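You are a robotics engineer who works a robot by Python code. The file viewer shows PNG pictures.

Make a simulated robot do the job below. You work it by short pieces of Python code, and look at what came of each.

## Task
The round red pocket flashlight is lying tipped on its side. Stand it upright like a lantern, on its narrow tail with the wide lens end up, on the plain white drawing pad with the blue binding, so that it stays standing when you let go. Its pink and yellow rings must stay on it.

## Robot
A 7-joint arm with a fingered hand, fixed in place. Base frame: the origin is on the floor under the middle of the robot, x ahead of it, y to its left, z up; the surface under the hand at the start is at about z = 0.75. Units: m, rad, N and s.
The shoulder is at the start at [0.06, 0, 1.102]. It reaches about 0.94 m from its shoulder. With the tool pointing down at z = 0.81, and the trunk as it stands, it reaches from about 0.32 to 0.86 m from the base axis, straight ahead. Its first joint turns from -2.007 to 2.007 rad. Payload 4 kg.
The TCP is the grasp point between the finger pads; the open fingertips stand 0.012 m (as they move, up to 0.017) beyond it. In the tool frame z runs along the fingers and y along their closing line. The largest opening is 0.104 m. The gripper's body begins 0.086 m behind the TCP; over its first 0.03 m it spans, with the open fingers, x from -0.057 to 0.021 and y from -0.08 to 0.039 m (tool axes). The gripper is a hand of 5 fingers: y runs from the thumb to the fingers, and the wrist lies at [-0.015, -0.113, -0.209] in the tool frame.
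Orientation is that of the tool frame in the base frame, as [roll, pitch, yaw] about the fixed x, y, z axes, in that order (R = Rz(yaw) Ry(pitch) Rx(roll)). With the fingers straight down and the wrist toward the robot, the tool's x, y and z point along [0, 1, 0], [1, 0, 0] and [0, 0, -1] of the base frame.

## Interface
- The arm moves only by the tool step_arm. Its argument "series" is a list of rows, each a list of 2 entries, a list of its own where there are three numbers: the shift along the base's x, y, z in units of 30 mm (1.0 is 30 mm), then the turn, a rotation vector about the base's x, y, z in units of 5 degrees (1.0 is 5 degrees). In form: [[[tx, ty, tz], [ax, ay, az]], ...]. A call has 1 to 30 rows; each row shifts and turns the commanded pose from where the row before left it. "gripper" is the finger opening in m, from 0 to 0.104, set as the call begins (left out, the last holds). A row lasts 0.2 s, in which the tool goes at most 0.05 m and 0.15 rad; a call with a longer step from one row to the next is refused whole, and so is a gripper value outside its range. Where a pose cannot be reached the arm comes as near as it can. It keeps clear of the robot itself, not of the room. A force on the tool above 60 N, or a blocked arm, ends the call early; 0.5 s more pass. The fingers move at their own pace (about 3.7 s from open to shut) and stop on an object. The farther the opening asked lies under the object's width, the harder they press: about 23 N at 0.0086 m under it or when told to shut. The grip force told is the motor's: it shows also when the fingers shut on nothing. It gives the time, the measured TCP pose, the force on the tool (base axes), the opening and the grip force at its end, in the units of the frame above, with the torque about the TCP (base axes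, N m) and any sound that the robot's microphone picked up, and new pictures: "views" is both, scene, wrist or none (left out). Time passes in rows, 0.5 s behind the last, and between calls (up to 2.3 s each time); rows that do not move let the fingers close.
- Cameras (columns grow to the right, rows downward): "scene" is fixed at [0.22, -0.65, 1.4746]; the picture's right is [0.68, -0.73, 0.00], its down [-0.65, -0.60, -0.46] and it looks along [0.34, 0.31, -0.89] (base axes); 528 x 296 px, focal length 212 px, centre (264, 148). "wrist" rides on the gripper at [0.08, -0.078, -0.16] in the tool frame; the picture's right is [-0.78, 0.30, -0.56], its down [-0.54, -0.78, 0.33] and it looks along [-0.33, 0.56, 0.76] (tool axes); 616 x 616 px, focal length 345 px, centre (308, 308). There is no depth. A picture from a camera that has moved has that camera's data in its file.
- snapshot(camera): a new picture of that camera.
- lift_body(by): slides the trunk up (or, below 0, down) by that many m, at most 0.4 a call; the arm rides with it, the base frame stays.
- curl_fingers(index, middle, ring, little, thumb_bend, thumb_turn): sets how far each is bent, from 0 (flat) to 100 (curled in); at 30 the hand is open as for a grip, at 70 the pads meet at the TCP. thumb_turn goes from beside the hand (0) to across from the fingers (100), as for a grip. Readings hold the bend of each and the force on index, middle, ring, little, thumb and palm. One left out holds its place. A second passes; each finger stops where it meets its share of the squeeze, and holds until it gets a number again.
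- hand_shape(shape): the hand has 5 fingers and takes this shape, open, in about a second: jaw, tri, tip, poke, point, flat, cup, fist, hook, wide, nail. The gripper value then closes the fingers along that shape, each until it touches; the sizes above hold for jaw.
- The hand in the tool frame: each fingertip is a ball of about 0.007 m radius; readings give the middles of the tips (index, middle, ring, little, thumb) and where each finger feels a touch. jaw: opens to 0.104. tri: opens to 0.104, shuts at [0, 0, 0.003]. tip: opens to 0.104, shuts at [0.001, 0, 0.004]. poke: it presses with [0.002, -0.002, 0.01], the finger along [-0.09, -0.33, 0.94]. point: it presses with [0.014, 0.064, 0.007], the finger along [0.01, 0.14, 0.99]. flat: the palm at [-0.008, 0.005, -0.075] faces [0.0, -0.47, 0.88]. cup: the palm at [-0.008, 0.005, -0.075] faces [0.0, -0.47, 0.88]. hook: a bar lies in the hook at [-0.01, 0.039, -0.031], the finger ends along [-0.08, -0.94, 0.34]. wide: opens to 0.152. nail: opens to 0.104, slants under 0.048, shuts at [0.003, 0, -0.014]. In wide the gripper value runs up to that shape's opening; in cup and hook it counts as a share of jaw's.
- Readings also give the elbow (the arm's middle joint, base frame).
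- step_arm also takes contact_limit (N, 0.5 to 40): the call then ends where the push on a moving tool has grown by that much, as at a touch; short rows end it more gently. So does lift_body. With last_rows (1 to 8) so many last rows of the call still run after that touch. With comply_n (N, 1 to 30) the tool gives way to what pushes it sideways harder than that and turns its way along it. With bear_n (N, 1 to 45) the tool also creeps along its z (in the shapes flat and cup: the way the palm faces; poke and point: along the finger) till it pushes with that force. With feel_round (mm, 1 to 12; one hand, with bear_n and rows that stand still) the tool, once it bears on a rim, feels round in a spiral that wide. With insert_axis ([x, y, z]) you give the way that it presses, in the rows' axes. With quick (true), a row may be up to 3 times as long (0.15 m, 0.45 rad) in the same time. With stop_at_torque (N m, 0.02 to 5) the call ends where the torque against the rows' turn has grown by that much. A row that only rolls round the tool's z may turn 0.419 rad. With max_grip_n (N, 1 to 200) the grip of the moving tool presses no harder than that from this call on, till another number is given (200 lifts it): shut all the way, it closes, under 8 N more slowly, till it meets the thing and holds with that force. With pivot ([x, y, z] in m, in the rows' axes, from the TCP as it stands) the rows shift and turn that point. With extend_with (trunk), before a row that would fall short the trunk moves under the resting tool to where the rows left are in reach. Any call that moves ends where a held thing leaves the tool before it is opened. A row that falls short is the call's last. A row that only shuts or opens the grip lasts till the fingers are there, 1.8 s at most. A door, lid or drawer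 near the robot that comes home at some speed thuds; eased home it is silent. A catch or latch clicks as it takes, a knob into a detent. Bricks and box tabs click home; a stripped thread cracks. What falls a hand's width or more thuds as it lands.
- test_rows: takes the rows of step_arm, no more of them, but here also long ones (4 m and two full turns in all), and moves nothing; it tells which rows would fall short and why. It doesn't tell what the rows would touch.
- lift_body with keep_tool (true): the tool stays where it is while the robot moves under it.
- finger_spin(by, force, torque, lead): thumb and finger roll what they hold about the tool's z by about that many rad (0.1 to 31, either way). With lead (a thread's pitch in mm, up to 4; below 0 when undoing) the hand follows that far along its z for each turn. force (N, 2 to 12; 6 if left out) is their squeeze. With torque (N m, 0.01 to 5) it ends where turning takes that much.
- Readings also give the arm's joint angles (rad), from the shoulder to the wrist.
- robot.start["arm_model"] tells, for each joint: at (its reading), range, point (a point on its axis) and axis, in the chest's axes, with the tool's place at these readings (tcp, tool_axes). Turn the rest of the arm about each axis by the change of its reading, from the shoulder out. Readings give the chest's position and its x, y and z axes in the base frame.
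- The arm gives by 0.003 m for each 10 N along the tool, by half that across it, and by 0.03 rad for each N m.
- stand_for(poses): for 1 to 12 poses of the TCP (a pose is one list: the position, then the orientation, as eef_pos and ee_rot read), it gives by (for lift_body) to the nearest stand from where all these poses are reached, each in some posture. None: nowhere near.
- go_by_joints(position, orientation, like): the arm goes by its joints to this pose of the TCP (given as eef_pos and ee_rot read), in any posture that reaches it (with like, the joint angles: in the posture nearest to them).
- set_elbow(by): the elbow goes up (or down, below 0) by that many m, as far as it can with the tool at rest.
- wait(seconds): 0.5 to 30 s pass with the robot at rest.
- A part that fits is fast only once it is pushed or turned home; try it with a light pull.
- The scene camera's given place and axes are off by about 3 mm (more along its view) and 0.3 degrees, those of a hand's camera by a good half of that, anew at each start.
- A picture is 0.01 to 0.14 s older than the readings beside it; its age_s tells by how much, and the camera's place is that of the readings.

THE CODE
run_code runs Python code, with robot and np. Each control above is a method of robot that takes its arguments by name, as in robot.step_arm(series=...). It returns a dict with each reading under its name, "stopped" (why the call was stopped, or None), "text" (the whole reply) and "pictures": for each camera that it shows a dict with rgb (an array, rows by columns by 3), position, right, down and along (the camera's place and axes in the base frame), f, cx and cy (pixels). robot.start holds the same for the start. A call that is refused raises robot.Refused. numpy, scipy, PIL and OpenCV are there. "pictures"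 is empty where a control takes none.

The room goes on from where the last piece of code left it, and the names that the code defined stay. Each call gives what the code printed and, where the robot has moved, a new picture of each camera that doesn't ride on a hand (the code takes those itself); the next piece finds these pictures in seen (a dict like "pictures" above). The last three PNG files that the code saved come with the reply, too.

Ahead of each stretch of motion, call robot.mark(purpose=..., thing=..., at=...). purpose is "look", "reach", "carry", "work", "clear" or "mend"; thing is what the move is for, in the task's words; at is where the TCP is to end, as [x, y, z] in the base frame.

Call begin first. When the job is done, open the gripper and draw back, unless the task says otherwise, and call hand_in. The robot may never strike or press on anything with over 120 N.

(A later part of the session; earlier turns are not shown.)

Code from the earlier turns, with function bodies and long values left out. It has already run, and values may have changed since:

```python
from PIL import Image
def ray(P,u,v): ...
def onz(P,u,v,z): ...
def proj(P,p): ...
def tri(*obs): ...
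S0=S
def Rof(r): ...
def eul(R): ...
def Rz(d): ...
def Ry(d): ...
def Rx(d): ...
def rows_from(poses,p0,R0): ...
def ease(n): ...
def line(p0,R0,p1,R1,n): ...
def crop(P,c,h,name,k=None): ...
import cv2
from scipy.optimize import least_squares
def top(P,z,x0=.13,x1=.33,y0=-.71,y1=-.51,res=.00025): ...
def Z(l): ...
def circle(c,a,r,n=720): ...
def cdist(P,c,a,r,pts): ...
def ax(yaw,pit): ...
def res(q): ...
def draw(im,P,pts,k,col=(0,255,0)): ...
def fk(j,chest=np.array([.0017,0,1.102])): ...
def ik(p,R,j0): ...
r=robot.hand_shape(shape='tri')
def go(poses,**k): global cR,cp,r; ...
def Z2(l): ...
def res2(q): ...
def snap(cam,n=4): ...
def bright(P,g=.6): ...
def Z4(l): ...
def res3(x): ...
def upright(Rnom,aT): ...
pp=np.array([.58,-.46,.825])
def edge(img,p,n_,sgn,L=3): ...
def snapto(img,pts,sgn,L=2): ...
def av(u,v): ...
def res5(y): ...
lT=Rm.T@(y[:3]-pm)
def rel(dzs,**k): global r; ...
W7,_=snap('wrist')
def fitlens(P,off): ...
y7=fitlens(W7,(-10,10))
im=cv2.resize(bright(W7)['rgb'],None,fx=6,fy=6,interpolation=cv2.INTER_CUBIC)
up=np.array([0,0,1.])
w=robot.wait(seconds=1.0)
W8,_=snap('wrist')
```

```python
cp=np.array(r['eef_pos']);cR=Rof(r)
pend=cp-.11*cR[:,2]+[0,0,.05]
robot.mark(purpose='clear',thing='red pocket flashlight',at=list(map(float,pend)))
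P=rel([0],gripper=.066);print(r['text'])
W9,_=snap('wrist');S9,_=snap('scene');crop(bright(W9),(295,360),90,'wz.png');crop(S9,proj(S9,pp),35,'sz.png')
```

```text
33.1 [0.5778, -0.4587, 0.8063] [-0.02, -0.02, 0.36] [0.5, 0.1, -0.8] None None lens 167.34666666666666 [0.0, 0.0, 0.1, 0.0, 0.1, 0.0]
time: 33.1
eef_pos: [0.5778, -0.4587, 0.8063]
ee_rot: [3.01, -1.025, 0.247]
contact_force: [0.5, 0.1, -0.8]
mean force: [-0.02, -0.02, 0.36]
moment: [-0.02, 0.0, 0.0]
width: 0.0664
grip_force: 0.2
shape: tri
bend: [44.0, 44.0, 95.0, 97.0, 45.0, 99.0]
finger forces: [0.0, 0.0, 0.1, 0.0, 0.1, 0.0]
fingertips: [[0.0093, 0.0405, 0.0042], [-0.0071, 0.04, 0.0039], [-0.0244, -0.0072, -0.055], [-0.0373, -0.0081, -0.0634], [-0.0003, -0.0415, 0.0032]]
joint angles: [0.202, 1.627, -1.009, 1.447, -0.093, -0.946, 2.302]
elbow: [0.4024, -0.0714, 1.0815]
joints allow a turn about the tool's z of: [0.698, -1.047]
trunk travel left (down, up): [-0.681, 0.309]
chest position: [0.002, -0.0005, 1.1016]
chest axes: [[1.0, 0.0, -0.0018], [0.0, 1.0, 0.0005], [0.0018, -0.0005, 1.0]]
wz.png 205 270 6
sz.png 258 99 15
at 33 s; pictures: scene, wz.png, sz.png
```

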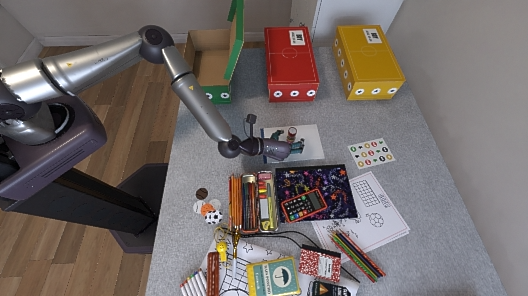

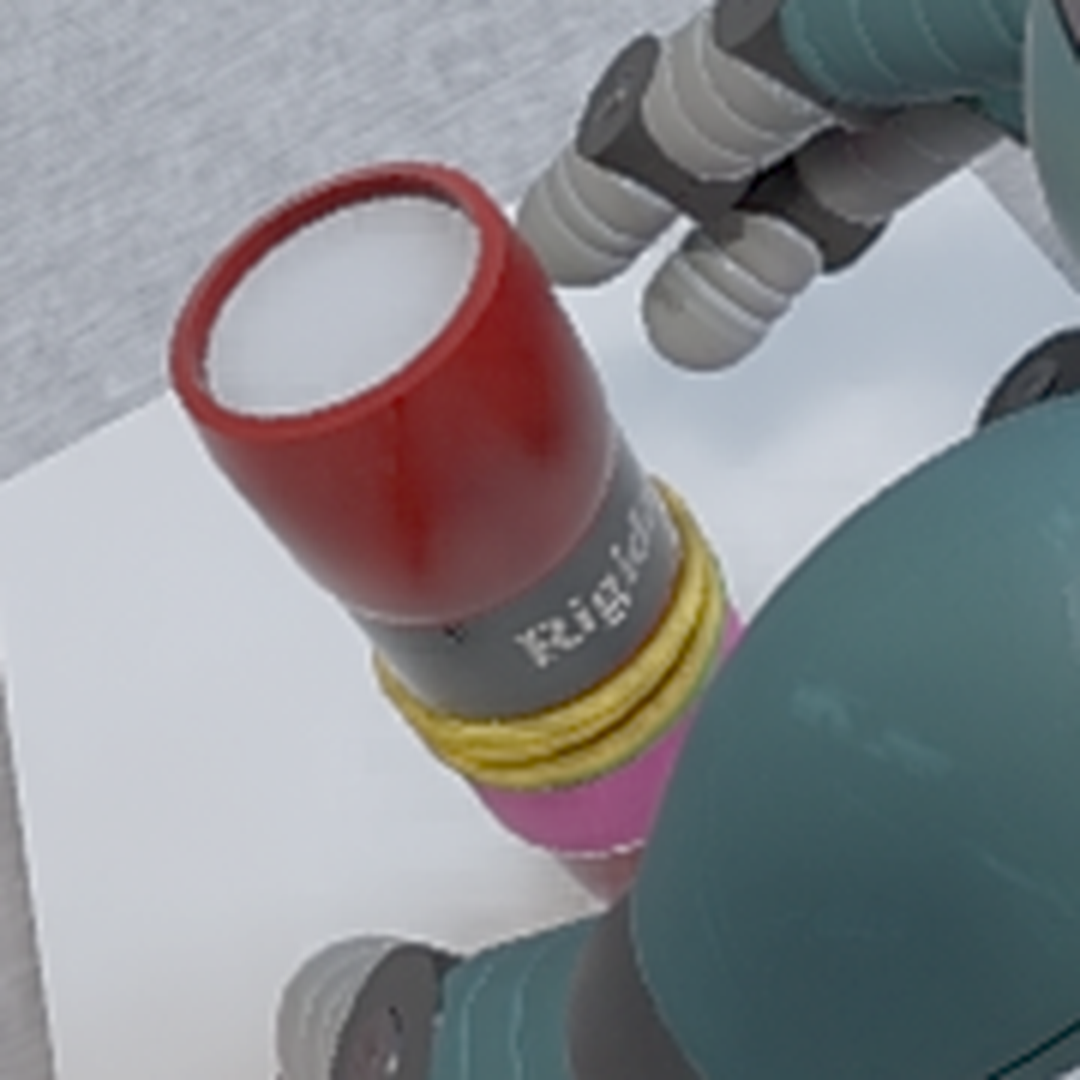

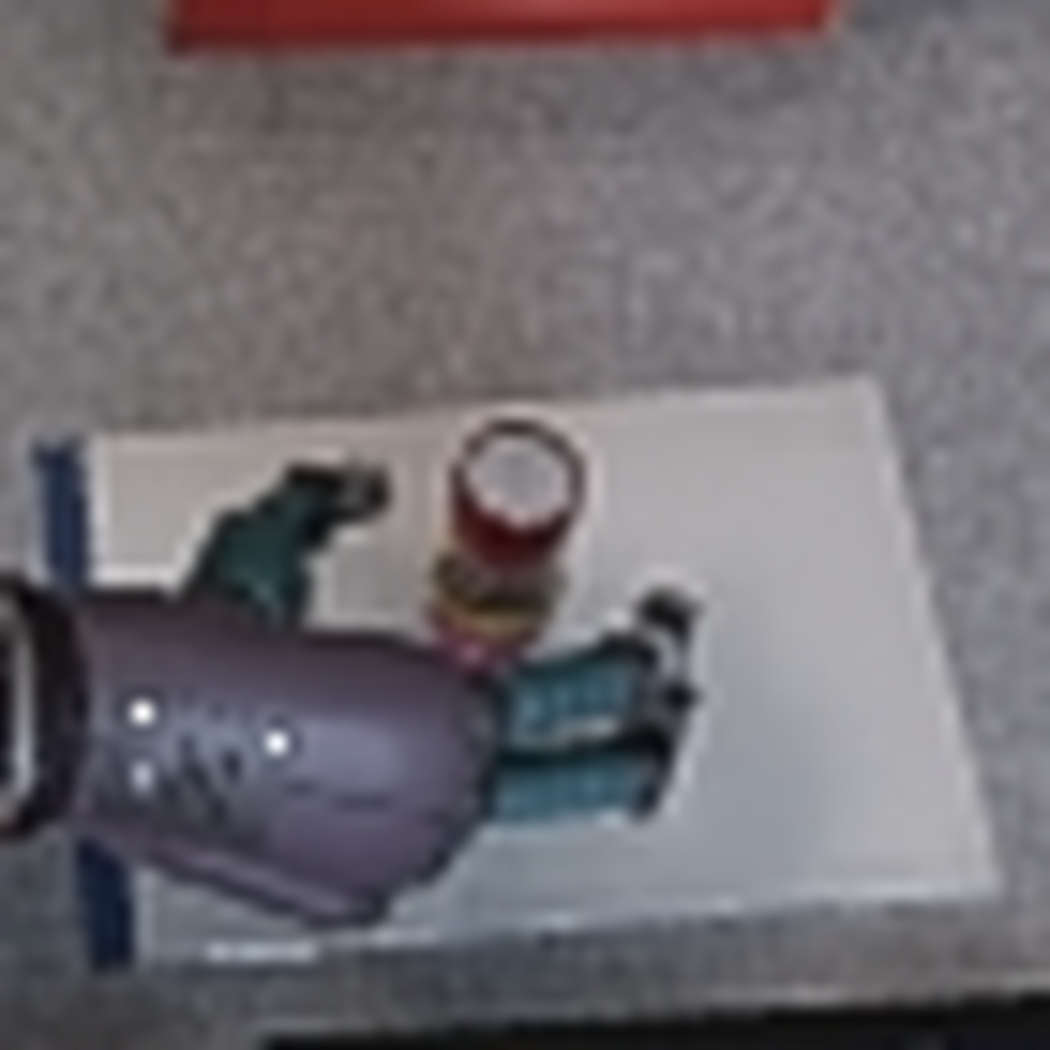

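```python
way=line(cp,cR,pend,cR,11)
t=robot.test_rows(series=rows_from(way,cp,cR))['text'];print(t)
if 'every row is in reach' in t:
    go(way,gripper=.1)
    W10,_=snap('wrist');S10,_=snap('scene')
    crop(bright(W10,.8),proj(W10,[.578,-.457,.80]),90,'wz.png')
    Image.fromarray(np.vstack([S0['rgb'][:,130:450],S10['rgb'][:,130:450]]).reshape(2,296,320,3).transpose(1,0,2,3).reshape(296,640,3)).resize((1920,888),Image.LANCZOS).save('s.png')
```

```text
every row is in reach
fingertips at the last pose, as now bent (base frame): [[0.498, -0.506, 0.921], [0.489, -0.508, 0.907], [0.424, -0.469, 0.919], [0.411, -0.47, 0.913], [0.481, -0.427, 0.908]]
time: 35.9
eef_pos: [0.4853, -0.4674, 0.9129]
ee_rot: [3.01, -1.025, 0.247]
contact_force: [0.4, -0.1, -0.3]
moment: [0.01, -0.02, 0.04]
width: 0.0972
grip_force: 0.0
shape: tri
bend: [31.0, 31.0, 95.0, 96.0, 34.0, 98.0]
finger forces: [0.1, 0.1, 0.1, 0.0, 0.0, 0.0]
fingertips: [[0.0086, 0.0568, 0.0029], [-0.0081, 0.0569, 0.0036], [-0.0244, -0.0072, -0.055], [-0.0372, -0.0082, -0.0618], [0.0, -0.0578, 0.0015]]
joint angles: [0.232, 1.426, -1.145, 1.761, -0.33, -1.211, 2.389]
elbow: [0.3944, -0.0782, 1.1508]
joints allow a turn about the tool's z of: [0.698, -1.571]
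trunk travel left (down, up): [-0.681, 0.309]
chest position: [0.0021, -0.0011, 1.1003]
chest axes: [[1.0, 0.0, -0.0015], [0.0, 1.0, 0.0005], [0.0015, -0.0005, 1.0]]
err [ 0.0015  0.0001 -0.0001] [0. 0. 0.]
wz.png 166 343 6
at 36 s; pictures: scene, wz.png, s.png
```

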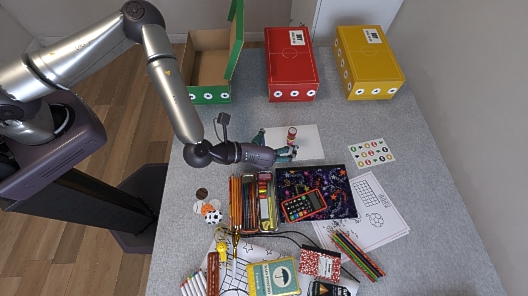

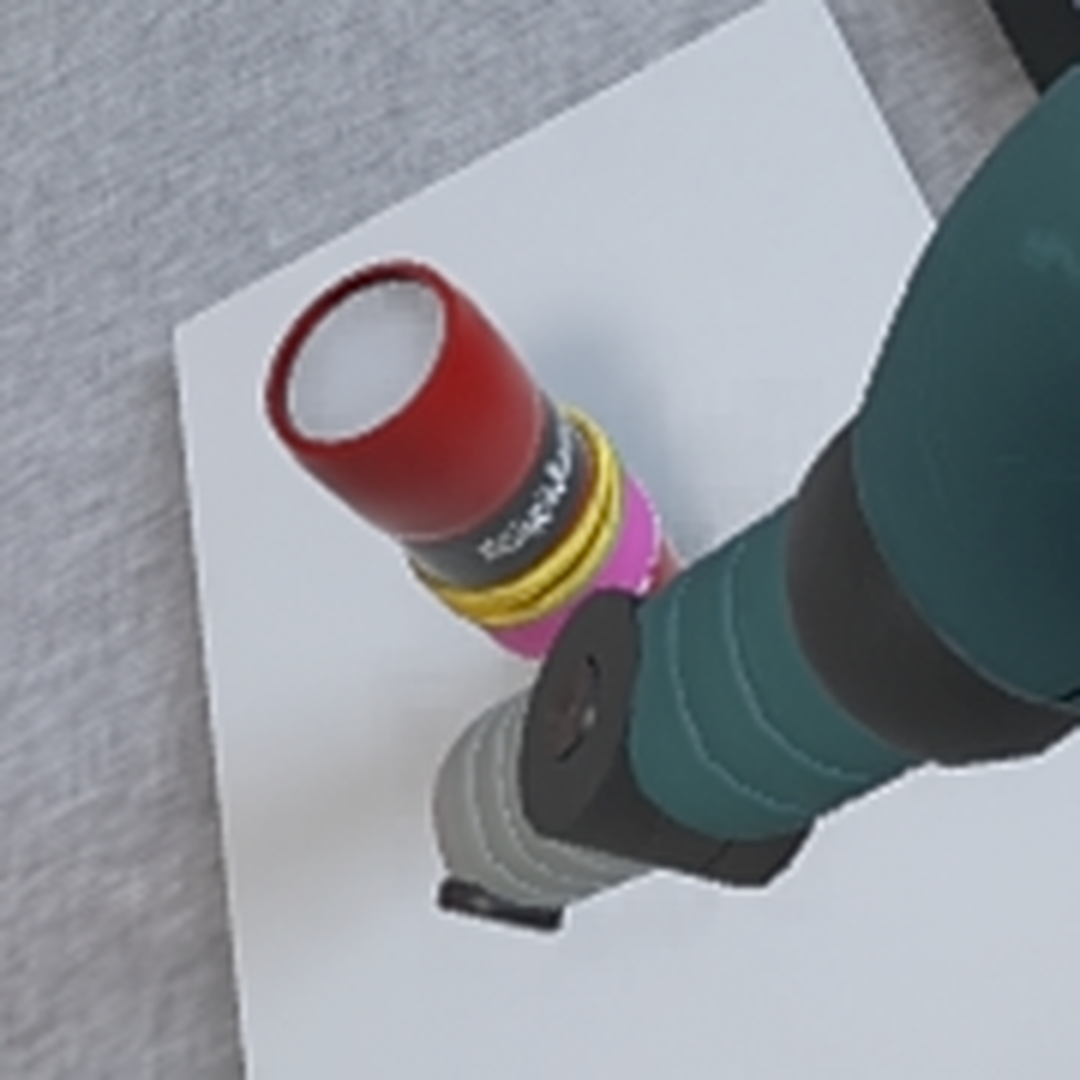

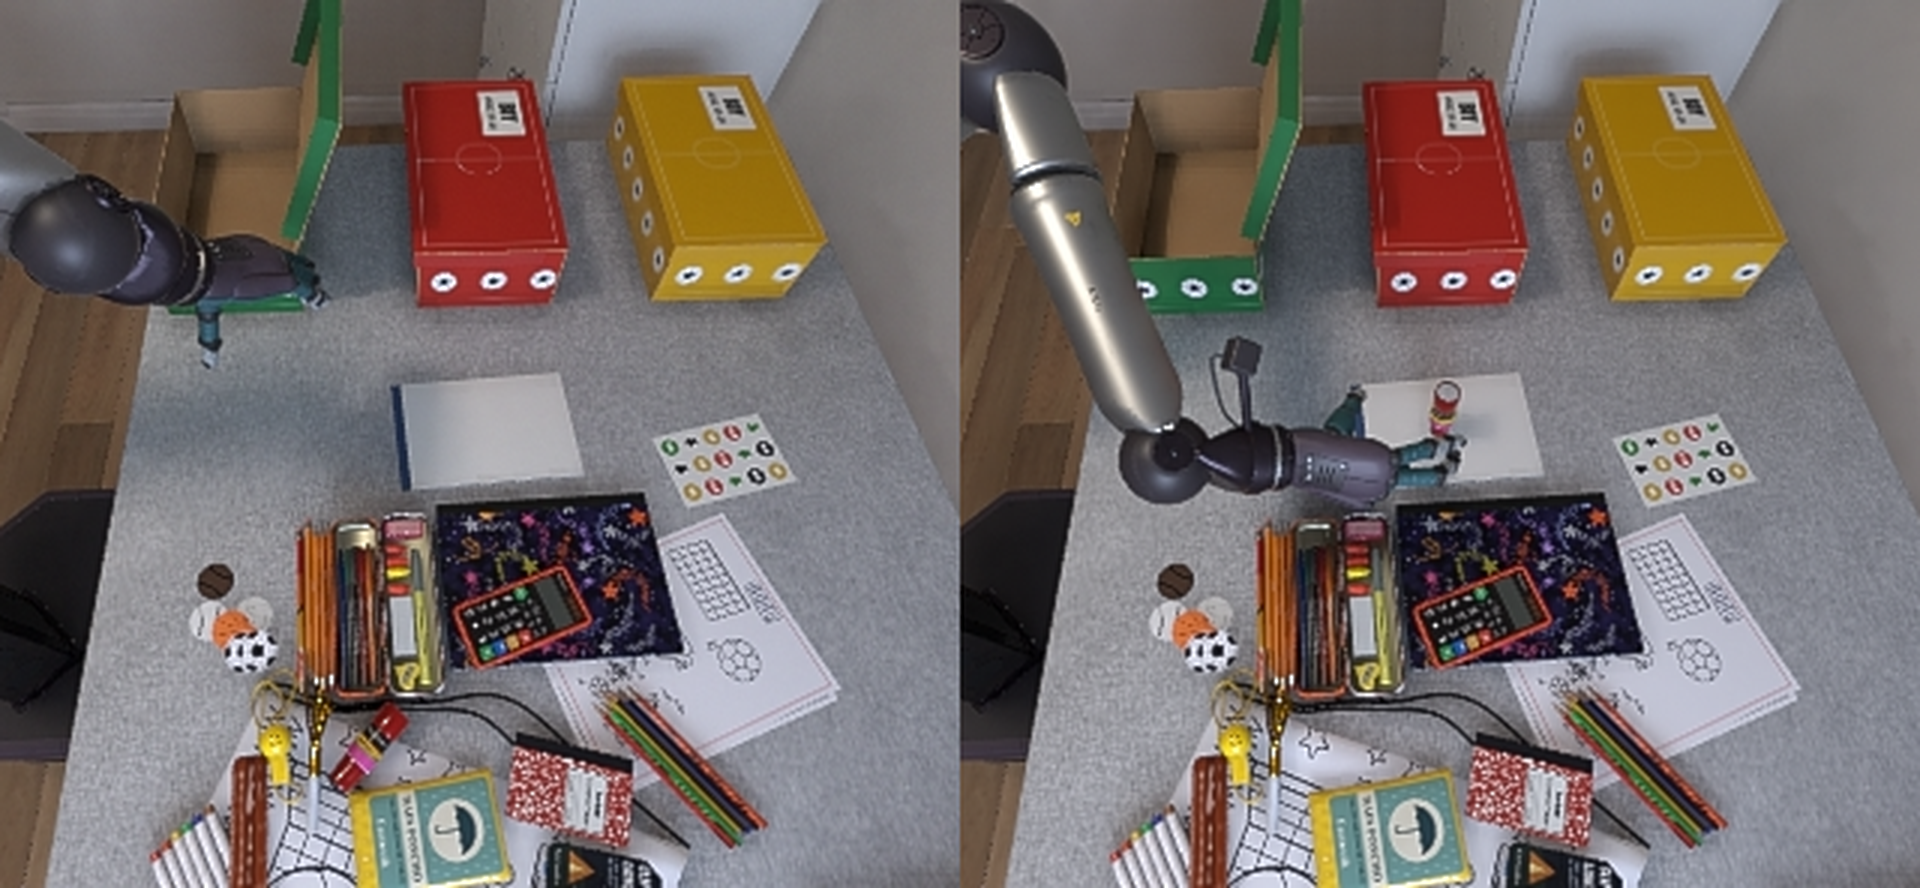

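Request:
hand_in()

```text
Handed in.
```

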